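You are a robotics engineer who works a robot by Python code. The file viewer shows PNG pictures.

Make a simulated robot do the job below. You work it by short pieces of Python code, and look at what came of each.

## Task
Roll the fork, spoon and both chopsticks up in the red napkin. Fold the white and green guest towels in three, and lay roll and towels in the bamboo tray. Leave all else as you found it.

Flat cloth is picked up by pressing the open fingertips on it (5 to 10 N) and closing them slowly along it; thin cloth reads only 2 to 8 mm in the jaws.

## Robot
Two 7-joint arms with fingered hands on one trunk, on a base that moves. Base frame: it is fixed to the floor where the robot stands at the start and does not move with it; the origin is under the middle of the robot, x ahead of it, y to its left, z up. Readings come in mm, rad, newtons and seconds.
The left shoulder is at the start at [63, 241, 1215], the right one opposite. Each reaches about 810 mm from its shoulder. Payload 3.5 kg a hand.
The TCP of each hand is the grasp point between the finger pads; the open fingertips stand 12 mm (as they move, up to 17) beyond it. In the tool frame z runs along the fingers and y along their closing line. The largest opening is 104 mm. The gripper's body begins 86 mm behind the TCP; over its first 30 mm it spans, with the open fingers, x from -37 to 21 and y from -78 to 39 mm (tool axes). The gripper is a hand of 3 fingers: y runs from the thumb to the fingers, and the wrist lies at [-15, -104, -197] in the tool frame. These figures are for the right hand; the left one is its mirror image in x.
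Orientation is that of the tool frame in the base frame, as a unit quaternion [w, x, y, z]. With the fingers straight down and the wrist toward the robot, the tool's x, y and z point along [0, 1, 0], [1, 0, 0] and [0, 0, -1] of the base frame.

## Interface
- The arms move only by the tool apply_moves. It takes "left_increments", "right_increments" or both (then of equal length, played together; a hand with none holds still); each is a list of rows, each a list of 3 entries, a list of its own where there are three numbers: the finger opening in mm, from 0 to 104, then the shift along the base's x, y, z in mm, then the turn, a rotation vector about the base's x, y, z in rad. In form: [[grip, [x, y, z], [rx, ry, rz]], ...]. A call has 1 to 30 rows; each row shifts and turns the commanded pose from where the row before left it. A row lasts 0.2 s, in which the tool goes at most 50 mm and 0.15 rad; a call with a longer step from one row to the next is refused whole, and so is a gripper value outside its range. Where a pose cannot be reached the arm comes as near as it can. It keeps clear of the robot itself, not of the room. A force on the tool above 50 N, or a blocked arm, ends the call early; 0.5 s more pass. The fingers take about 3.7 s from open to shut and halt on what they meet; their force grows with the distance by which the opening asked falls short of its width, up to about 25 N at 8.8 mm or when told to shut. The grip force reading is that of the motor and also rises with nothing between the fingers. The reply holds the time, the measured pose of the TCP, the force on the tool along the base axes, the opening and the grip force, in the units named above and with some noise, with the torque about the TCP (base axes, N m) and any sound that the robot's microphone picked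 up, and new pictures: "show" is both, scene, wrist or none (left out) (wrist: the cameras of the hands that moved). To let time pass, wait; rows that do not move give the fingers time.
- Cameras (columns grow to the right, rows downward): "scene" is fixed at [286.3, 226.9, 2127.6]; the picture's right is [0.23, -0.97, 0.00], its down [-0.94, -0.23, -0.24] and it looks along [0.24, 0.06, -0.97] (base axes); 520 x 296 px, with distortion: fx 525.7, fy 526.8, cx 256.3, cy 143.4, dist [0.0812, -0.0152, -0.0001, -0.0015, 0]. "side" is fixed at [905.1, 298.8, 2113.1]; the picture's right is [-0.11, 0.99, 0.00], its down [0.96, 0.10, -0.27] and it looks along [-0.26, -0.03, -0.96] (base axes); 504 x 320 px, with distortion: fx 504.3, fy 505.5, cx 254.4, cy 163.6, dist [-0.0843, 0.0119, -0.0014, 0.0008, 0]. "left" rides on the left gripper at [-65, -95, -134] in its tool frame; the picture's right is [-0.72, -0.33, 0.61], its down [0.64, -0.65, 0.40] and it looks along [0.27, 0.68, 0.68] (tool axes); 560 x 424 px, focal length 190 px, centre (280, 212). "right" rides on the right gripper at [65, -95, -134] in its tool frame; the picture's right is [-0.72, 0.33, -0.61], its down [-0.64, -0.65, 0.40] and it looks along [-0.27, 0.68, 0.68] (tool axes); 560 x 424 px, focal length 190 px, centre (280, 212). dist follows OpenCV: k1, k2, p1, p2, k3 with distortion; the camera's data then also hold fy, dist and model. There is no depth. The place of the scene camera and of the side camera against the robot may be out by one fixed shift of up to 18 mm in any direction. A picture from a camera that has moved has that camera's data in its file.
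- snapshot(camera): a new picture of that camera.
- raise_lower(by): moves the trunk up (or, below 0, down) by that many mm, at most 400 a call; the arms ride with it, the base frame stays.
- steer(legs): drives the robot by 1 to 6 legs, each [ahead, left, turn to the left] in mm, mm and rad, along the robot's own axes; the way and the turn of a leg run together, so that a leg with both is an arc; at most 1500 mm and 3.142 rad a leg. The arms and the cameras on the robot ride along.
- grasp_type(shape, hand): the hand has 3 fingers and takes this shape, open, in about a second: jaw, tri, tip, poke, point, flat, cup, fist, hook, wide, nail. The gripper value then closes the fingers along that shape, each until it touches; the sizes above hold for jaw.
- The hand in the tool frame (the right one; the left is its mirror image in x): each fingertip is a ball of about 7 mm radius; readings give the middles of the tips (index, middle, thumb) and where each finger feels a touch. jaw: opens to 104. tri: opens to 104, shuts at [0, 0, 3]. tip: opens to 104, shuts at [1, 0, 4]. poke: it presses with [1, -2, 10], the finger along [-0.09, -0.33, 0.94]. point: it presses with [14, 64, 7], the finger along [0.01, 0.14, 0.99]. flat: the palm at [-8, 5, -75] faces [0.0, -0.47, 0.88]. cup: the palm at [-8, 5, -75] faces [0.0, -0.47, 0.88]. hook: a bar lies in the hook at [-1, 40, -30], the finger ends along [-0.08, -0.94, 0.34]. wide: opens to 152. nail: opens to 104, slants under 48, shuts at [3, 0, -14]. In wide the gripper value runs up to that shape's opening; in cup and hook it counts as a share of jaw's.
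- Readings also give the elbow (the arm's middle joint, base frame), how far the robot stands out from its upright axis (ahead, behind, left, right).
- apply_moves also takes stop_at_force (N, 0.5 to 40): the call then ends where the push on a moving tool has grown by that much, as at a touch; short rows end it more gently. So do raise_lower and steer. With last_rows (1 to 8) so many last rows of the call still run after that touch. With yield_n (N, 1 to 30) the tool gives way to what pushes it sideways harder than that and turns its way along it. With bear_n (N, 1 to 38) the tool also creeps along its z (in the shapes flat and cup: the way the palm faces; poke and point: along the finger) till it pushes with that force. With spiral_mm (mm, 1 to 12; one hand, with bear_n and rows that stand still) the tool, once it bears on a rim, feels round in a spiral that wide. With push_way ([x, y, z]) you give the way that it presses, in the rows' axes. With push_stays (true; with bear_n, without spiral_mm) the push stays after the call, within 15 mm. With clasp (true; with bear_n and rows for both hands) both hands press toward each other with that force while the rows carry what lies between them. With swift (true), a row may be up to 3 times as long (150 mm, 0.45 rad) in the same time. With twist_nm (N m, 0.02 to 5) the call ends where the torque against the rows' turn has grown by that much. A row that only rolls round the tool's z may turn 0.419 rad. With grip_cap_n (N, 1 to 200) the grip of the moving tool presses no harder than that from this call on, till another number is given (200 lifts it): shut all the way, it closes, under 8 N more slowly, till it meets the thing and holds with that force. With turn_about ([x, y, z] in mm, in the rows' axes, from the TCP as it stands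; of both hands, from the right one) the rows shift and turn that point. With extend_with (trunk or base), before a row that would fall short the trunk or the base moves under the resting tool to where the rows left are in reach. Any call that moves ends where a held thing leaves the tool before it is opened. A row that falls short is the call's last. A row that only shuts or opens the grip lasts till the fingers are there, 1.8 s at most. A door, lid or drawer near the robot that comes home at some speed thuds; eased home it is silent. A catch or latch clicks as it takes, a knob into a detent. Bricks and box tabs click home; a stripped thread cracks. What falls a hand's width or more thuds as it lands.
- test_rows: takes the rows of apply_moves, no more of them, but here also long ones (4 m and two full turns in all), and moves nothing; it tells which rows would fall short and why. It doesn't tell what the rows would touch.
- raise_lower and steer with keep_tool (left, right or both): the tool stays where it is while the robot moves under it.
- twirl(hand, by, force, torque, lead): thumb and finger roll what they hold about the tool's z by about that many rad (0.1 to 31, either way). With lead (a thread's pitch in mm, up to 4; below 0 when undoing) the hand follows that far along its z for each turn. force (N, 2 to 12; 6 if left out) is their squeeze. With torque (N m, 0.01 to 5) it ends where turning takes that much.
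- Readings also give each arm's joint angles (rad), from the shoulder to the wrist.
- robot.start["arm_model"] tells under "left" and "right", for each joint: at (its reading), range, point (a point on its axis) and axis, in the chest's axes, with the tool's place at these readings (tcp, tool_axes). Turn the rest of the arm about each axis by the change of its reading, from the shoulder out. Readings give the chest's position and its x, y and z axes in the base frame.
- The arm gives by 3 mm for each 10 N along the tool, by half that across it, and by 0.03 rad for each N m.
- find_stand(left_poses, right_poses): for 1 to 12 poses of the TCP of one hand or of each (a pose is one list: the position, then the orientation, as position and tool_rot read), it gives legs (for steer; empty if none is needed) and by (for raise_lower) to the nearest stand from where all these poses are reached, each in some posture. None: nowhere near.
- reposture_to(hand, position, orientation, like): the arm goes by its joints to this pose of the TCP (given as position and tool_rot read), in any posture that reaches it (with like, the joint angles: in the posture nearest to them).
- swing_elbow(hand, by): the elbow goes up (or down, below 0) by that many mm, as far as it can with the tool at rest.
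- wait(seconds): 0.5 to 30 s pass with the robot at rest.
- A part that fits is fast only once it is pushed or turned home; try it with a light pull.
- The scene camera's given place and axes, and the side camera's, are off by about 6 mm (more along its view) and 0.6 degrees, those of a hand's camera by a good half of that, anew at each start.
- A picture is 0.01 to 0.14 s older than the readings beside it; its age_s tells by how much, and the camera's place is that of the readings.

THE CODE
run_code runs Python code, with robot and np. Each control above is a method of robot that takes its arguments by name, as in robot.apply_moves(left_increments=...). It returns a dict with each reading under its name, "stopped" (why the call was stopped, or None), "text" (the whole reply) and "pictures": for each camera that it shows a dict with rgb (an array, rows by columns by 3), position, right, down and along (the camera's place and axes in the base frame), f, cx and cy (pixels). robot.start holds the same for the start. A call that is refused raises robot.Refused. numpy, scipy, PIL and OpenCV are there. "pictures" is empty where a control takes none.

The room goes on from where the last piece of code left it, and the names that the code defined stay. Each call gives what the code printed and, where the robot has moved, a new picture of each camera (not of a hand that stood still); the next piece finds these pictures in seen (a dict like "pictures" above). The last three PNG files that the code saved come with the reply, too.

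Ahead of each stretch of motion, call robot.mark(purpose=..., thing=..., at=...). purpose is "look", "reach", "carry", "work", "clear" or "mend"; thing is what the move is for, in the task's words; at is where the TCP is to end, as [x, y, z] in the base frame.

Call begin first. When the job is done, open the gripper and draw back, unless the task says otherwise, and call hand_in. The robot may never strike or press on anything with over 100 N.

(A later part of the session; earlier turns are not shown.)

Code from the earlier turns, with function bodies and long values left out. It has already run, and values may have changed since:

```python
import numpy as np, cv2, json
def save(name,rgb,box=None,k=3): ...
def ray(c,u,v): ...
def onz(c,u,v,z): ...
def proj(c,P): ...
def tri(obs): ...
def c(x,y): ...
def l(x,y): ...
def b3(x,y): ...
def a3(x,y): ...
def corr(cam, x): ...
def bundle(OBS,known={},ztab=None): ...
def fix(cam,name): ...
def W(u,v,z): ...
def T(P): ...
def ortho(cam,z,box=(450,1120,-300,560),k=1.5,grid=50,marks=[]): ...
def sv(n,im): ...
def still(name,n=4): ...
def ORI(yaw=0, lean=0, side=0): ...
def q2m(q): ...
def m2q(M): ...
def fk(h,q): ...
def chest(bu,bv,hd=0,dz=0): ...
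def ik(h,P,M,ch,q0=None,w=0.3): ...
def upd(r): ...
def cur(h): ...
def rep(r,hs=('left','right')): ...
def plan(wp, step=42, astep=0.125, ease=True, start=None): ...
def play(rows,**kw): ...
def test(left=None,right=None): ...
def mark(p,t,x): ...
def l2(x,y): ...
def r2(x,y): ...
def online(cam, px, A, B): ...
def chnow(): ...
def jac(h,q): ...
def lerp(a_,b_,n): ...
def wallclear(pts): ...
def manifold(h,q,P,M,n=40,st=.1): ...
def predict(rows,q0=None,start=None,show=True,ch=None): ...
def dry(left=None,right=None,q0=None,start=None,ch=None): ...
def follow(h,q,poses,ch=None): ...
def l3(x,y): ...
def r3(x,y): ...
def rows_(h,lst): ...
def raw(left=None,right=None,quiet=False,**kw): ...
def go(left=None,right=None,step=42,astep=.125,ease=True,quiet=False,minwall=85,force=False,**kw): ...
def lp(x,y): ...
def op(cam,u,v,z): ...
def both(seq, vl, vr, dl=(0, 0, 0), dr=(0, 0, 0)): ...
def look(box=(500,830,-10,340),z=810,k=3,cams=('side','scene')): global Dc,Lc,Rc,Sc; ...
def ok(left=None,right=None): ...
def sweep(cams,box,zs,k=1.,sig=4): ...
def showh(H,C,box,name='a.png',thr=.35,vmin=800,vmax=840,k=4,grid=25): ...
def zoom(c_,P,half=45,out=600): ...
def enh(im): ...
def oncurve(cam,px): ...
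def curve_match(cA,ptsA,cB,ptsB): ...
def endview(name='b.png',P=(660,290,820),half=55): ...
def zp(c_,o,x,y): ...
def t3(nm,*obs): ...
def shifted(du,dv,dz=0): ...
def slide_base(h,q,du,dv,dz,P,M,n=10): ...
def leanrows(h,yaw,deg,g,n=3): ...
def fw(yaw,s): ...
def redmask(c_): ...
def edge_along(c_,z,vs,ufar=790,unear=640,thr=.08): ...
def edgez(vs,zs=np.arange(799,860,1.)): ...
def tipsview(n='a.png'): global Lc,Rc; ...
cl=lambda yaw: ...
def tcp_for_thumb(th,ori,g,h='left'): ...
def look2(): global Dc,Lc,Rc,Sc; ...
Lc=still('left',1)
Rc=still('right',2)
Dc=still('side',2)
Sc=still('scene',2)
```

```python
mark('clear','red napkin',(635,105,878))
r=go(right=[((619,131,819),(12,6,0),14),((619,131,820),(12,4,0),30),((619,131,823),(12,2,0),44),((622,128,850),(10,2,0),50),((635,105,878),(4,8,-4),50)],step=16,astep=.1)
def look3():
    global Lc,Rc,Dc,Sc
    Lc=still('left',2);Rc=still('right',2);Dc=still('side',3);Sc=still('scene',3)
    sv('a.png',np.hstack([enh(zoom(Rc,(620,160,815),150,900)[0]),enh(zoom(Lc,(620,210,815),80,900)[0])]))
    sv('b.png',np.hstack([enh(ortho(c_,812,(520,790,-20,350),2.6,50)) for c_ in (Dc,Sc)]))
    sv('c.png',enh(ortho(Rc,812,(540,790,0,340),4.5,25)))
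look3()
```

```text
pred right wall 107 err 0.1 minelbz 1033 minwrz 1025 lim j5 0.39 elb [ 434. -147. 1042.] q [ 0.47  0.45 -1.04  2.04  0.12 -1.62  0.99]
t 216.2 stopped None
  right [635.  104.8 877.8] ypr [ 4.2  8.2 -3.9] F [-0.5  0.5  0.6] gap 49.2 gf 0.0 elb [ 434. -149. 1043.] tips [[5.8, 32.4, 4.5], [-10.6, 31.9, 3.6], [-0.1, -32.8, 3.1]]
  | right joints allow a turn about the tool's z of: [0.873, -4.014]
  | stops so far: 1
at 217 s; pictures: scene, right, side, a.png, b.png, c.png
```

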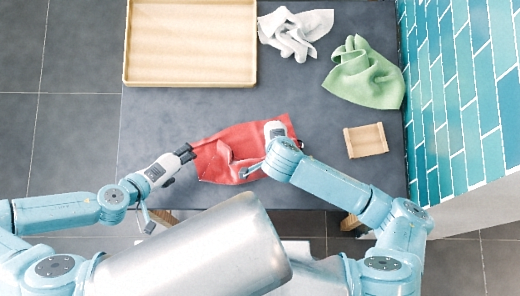

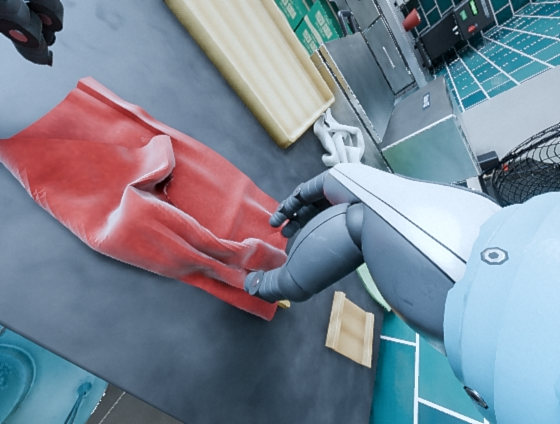

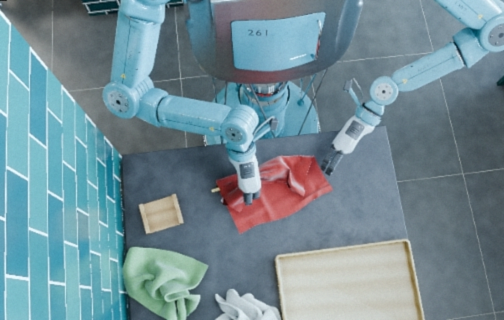

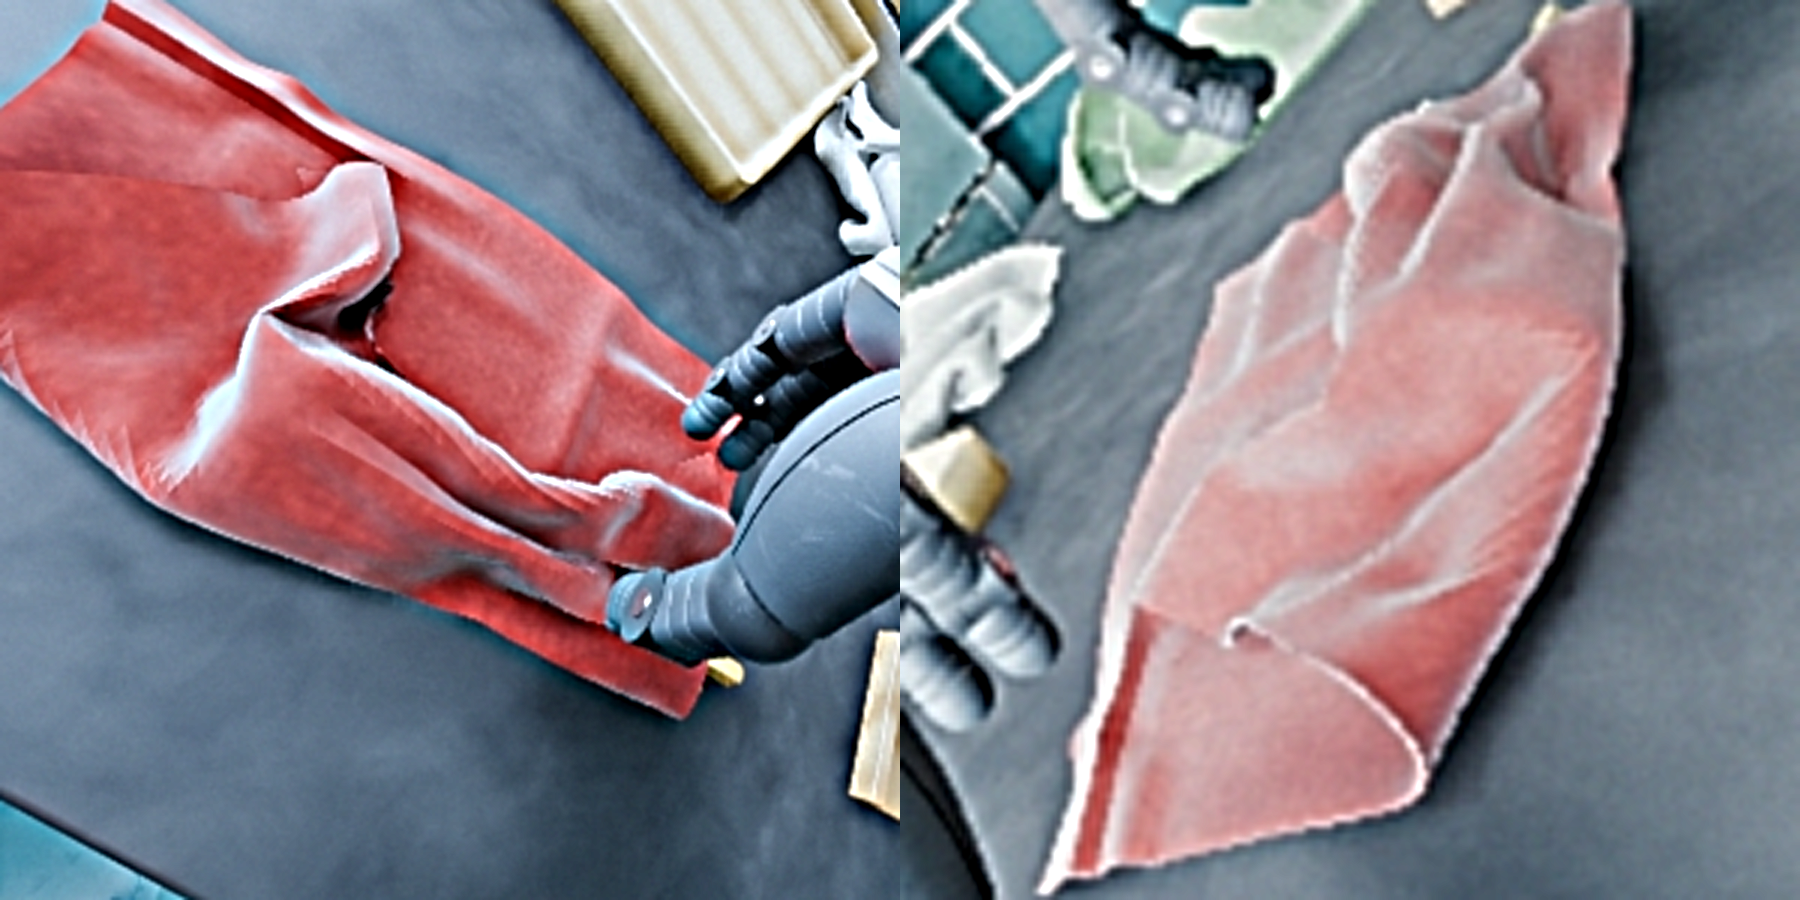

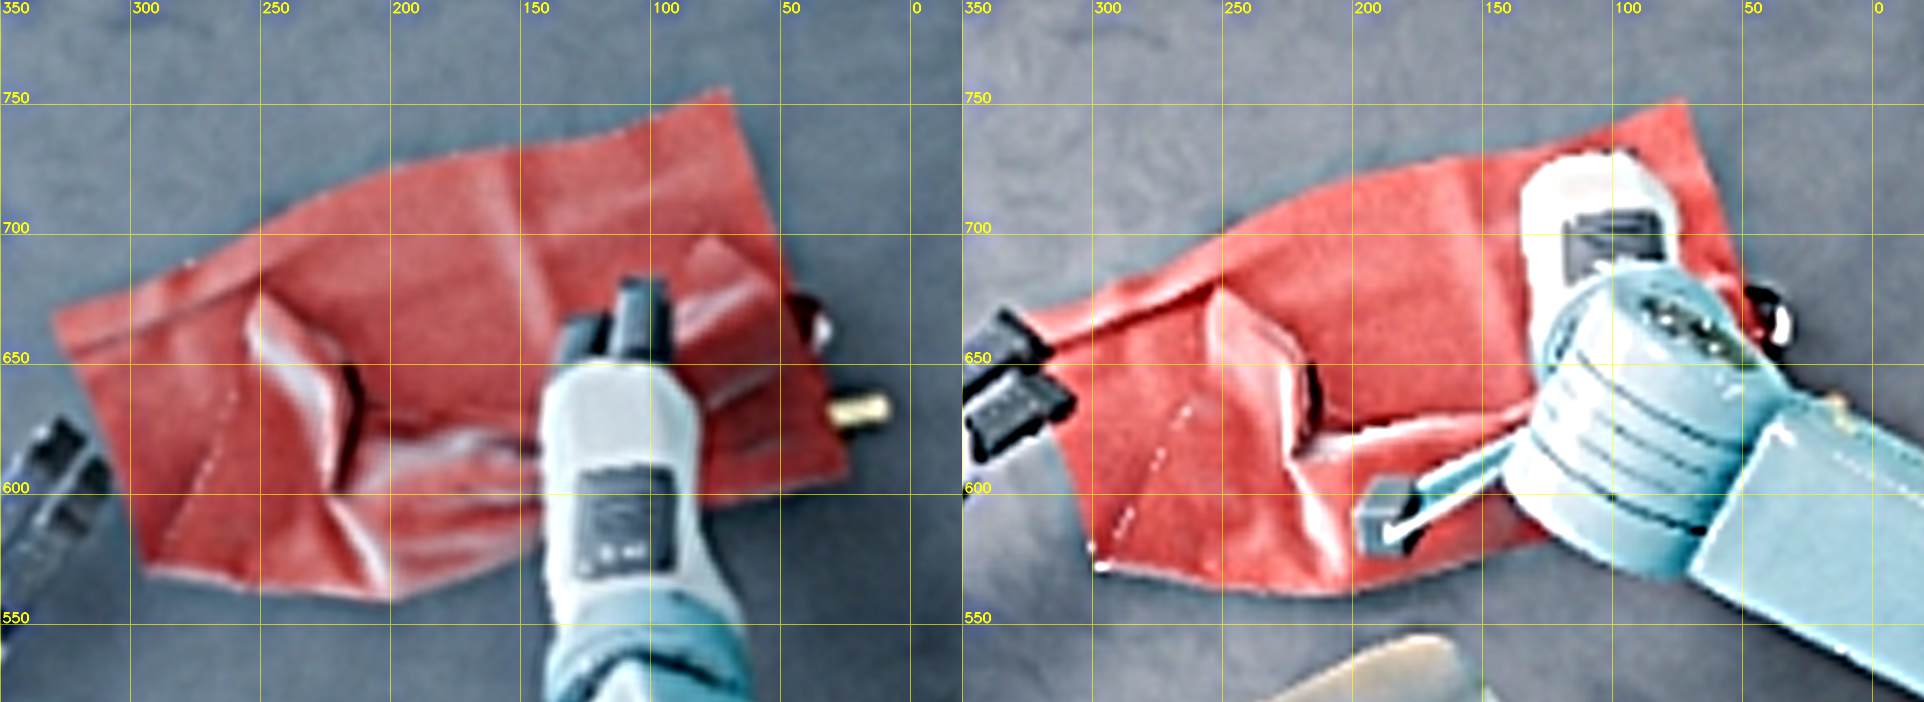

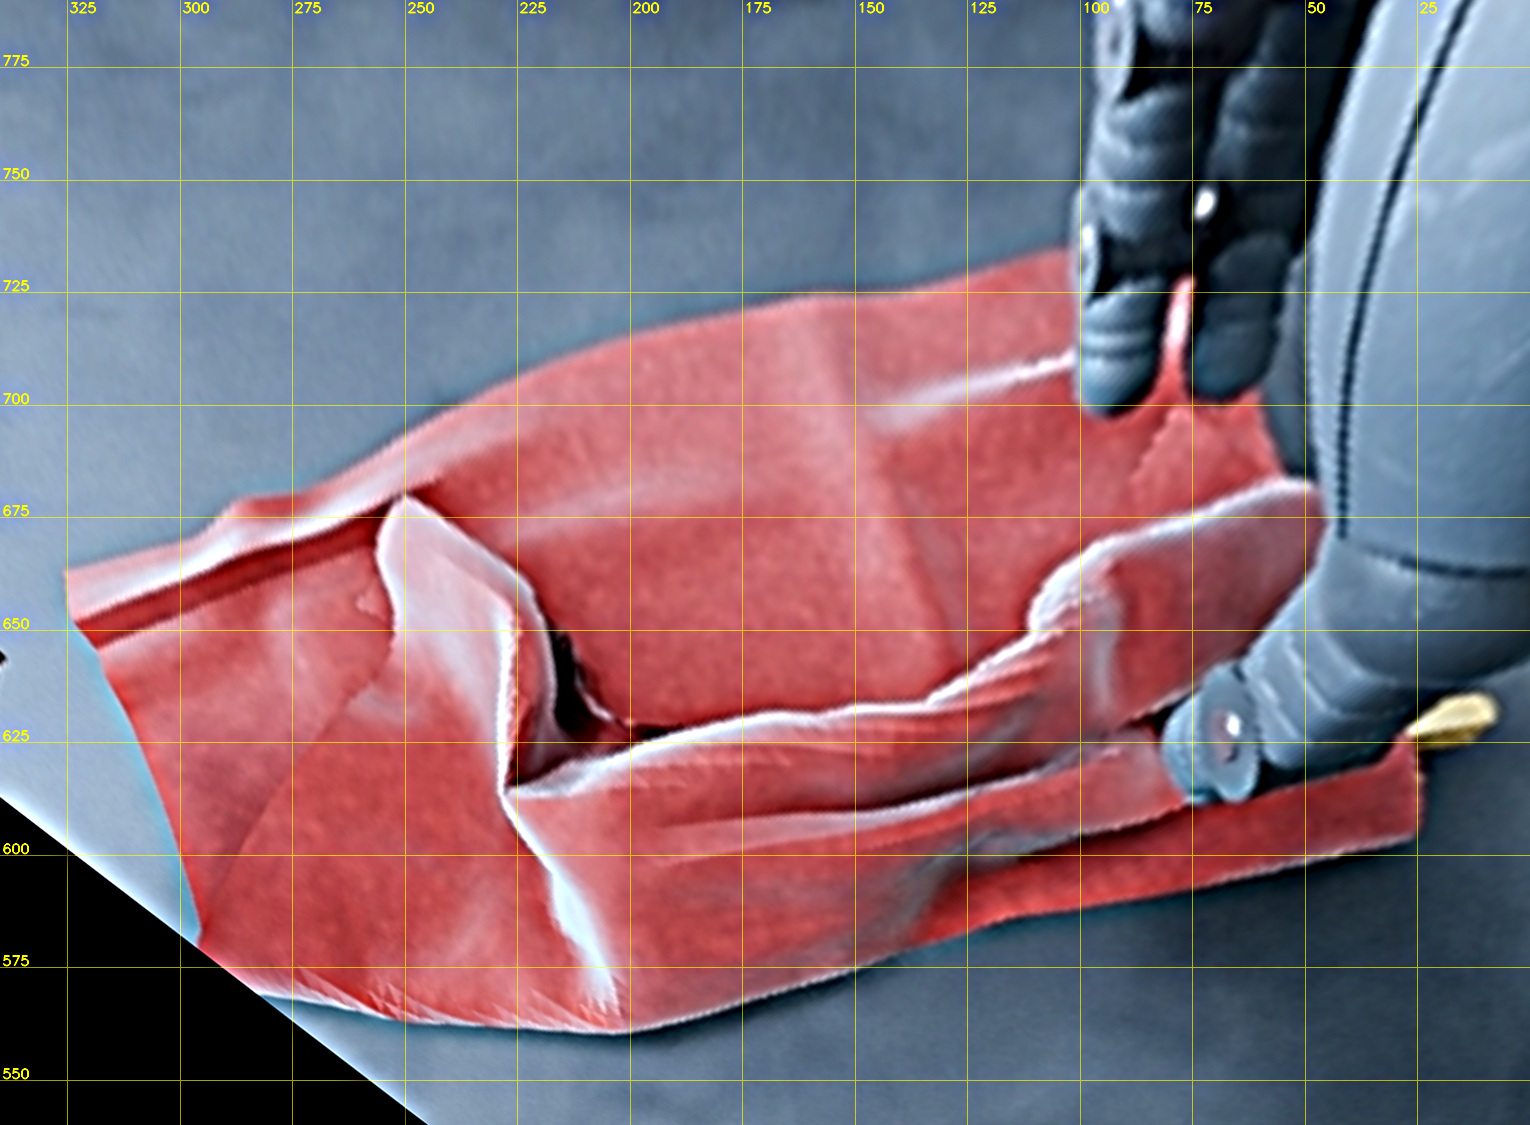

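```python
mark('mend','red napkin',(668,252,856))
r=go(left=[((640,290,862),(-40,-10,0),30),((668,252,856),(-38,0,-4),30)],right=[((632,90,880),(4,8,-4),30),((628,70,880),(4,6,-4),30)],step=26,astep=.12)
Lc=still('left',3);Rc=still('right',3);Dc=still('side',3);Sc=still('scene',3)
z1,o1=zoom(Lc,(650,240,815),70,900);z2,o2=zoom(Rc,(650,240,815),55,900)
sv('a.png',np.hstack([enh(z1),enh(z2)]))
box=(560,720,30,310)
H,C=sweep([Lc,Rc],box,np.arange(798,845,1.),1.5,4);showh(H,C,box,'b.png',.4,800,840,5,25)
sv('c.png',np.vstack([enh(ortho(c_,812,box,5,25)) for c_ in(Lc,Rc)]))
```

```text
pred left wall 577 err 0.2 minelbz 1153 minwrz 1014 lim j2 0.39 elb [ 576.  562. 1219.] q [ 1.41  0.49 -2.18  1.84  0.32 -0.65  1.49]
  pred right wall 92 err 0.3 minelbz 1044 minwrz 1088 lim j3 0.38 elb [ 416. -183. 1052.] q [ 0.43  0.57 -1.01  2.13  0.12 -1.56  1.  ]
t 218.8 stopped None
  left [668.6 251.7 856.3] ypr [-38.1  -0.2  -3.8] F [-0.   1.2  0.2] gap 28.3 gf 0.0 elb [ 547.  584. 1174.] tips [[-5.8, 21.1, 3.6], [11.2, 20.1, 3.9], [-0.3, -24.2, 2.7]]
  right [627.2  70.  879.8] ypr [ 4.   5.9 -4. ] F [-0.2  0.6  0.9] gap 29.1 gf 0.0 elb [ 415. -182. 1051.] tips [[5.8, 22.1, 4.1], [-11.5, 22.2, 3.8], [0.1, -23.0, 3.2]]
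  | left joints allow a turn about the tool's z of: [0.698, -2.618]
  | right joints allow a turn about the tool's z of: [0.698, -4.189]
  | stops so far: 1
at 219 s; pictures: scene, right, left, side, a.png, b.png, c.png
```

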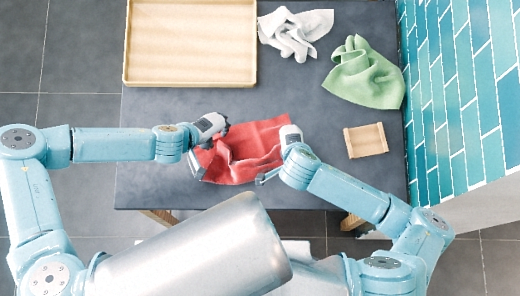

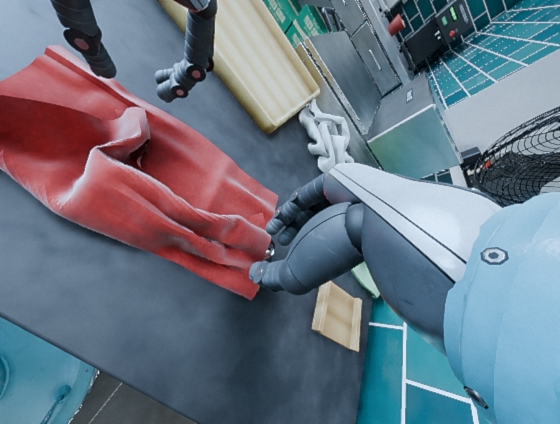

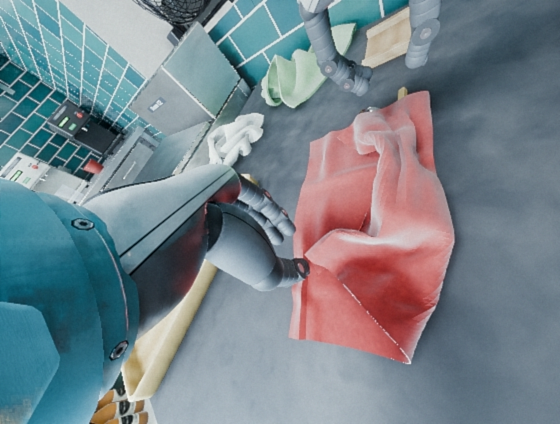

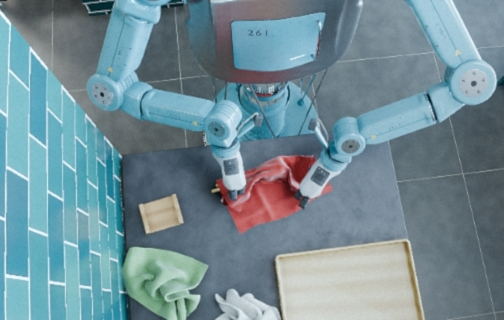

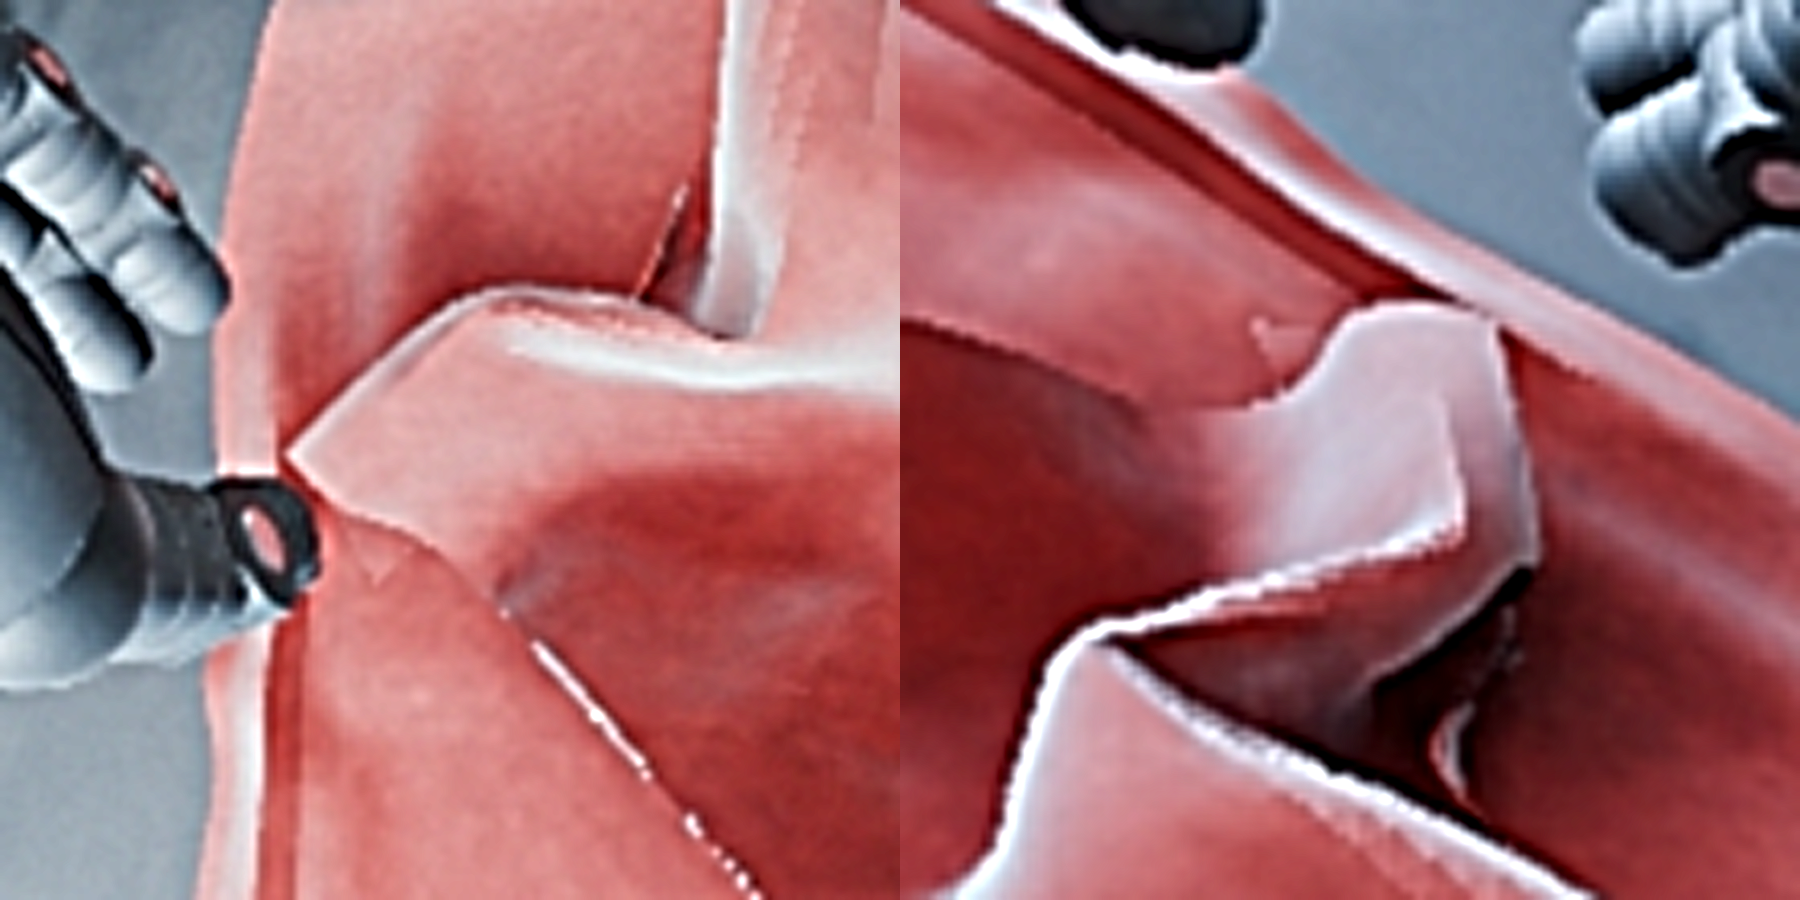

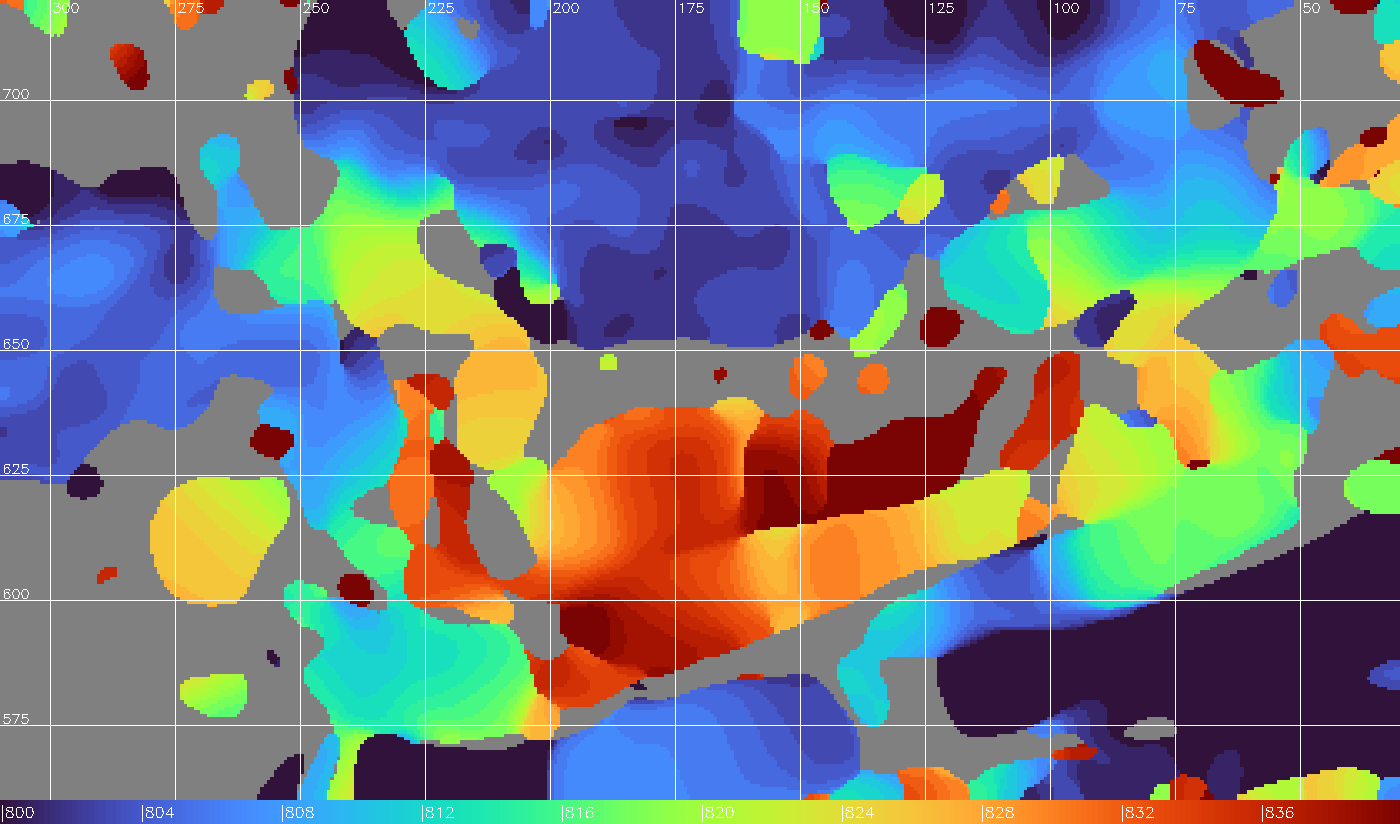

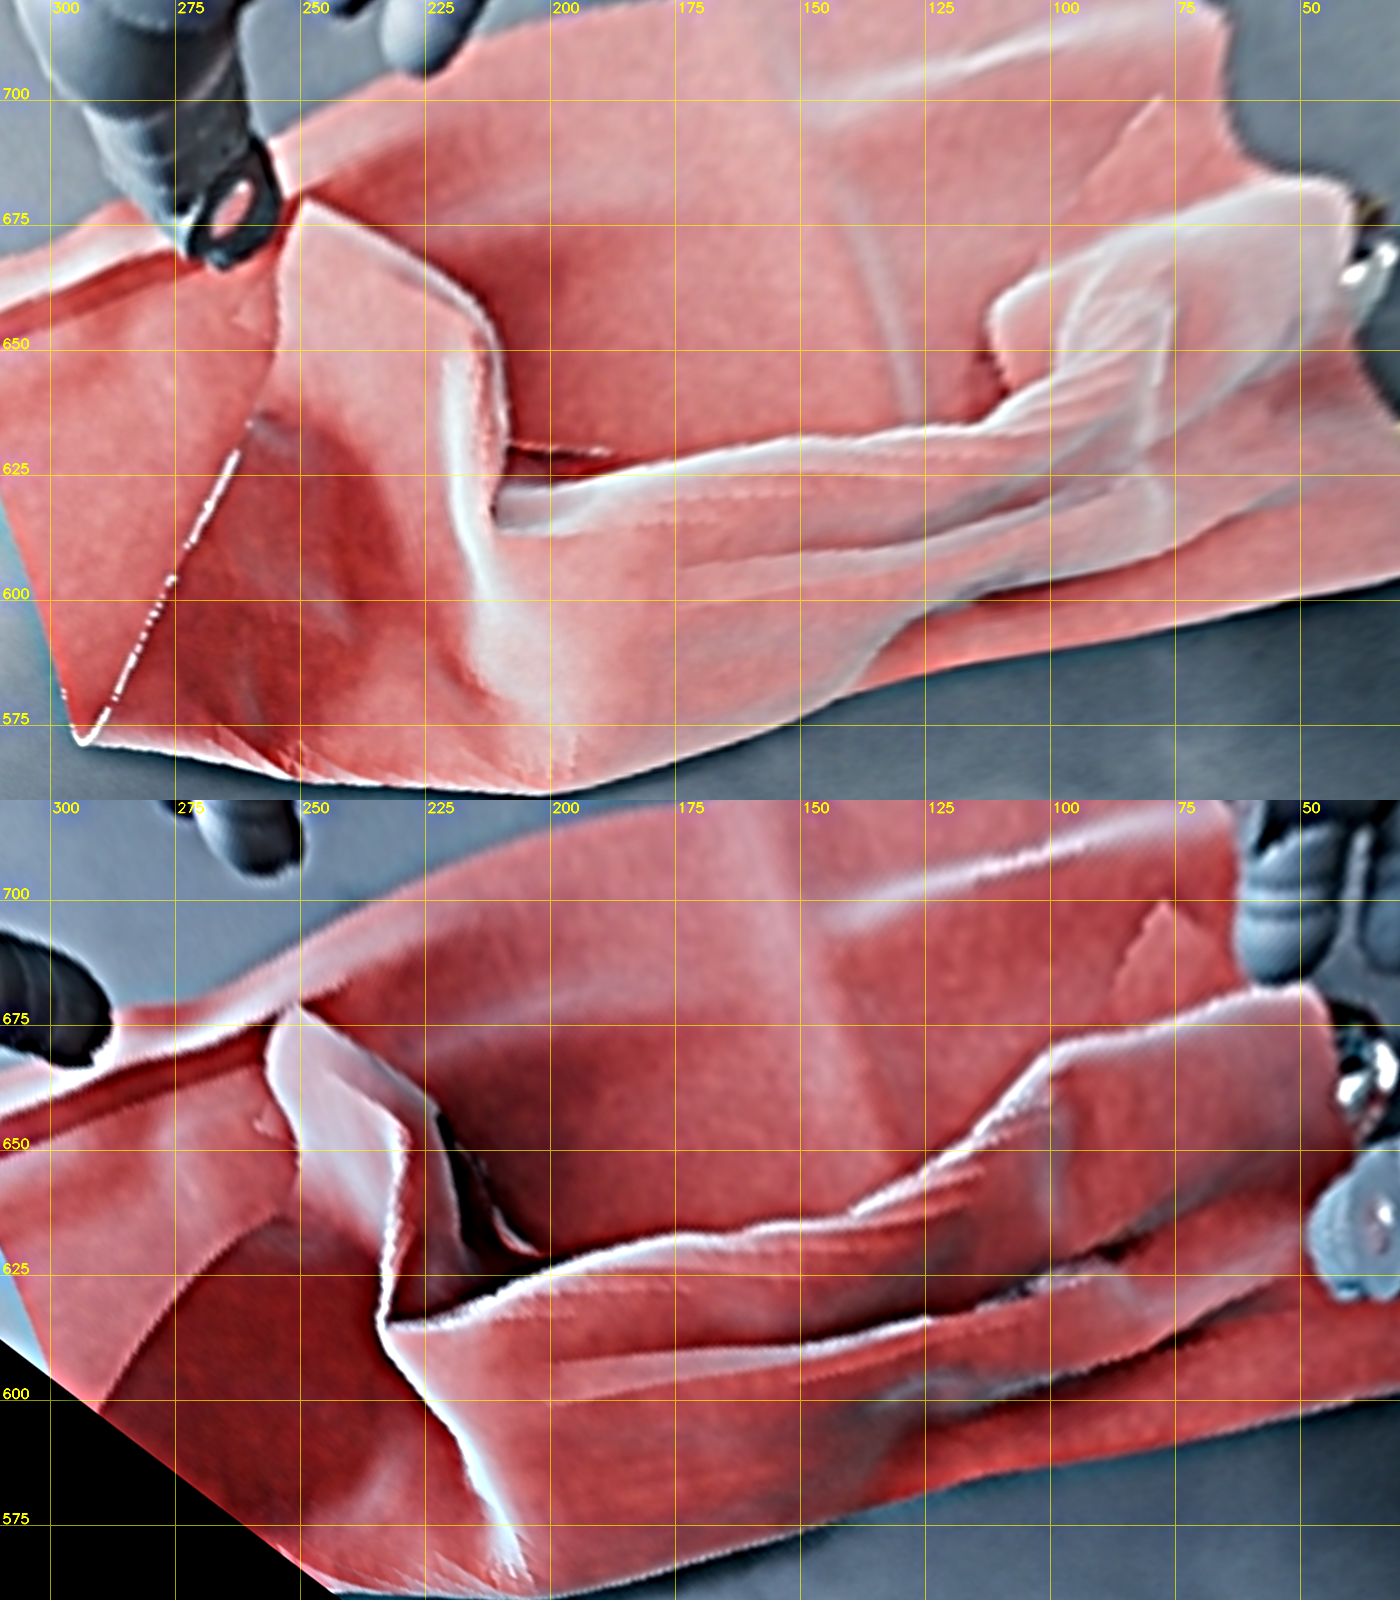

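```python
look3()
```

```text
at 219 s; pictures: a.png, b.png, c.png
```

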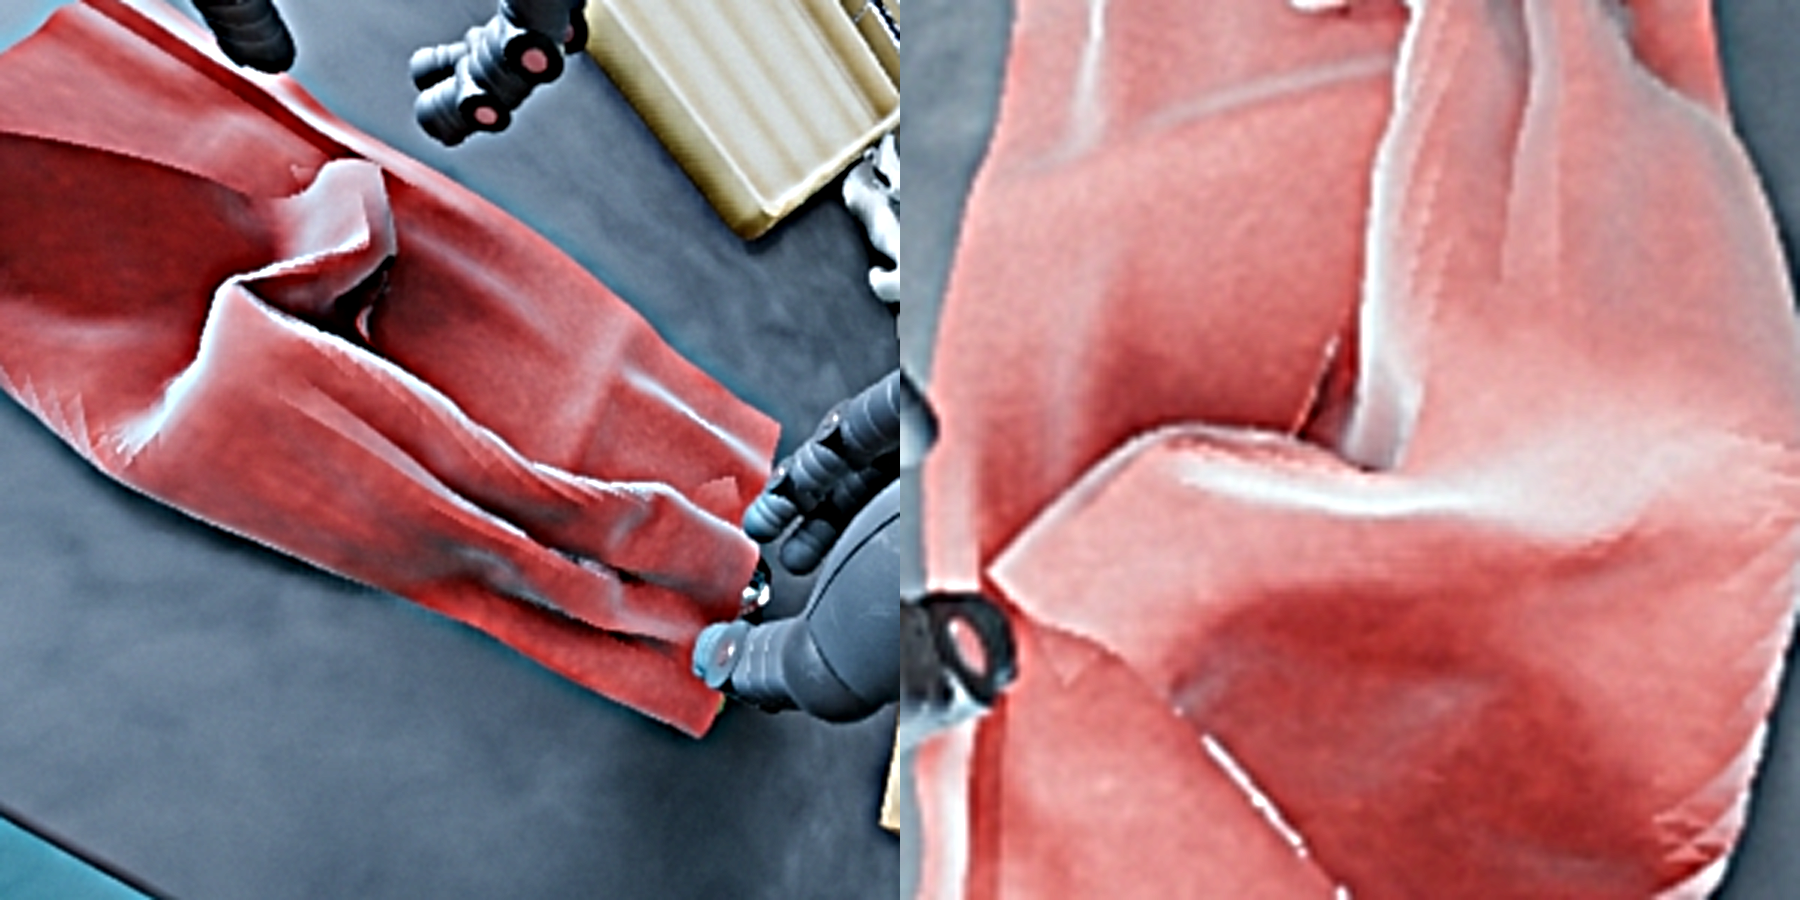

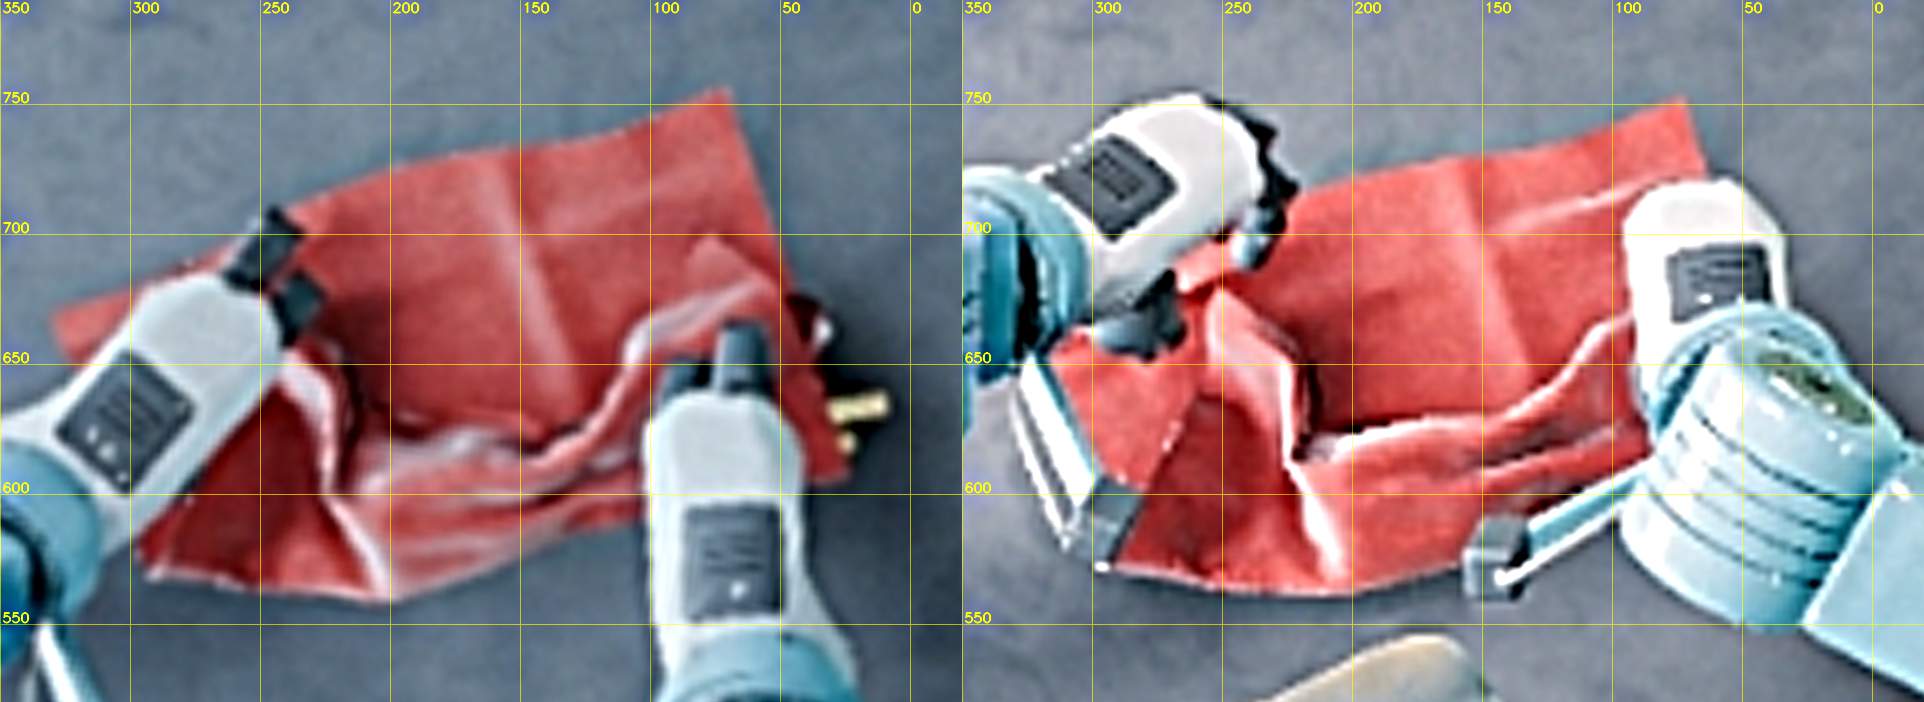

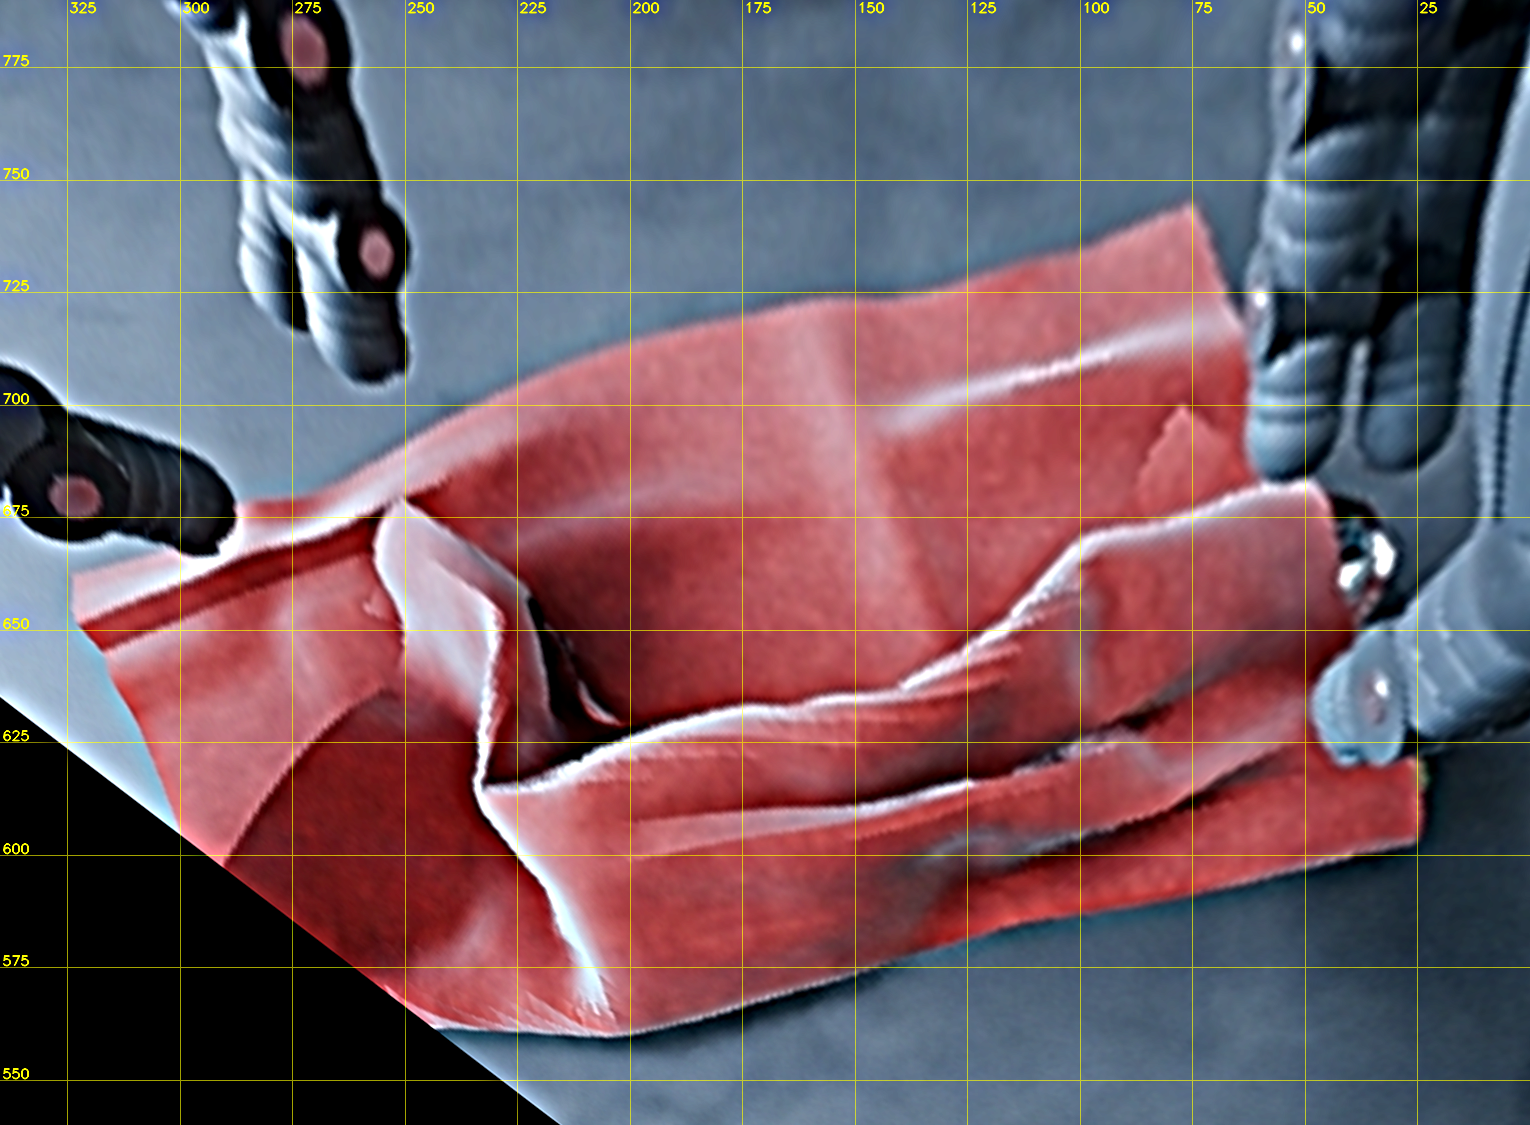

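```python
Lc=still('left',4);Rc=still('right',4)
iL,oL=zoom(Lc,(650,240,820),50,900);iR,oR=zoom(Rc,(650,240,820),45,900)
sv('a.png',np.hstack([enh(iL),enh(iR)]))
box=(560,720,170,320)
H,C=sweep([Lc,Rc],box,np.arange(800,845,1.5),1.5,3)
showh(H,C,box,'b.png',.3,800,840,6,25)
print(T(Lc['position']),T(Rc['position']))
```

```text
[561.93 270.2  996.42] [ 543.51  135.06 1018.  ]
at 219 s; pictures: a.png, b.png
```

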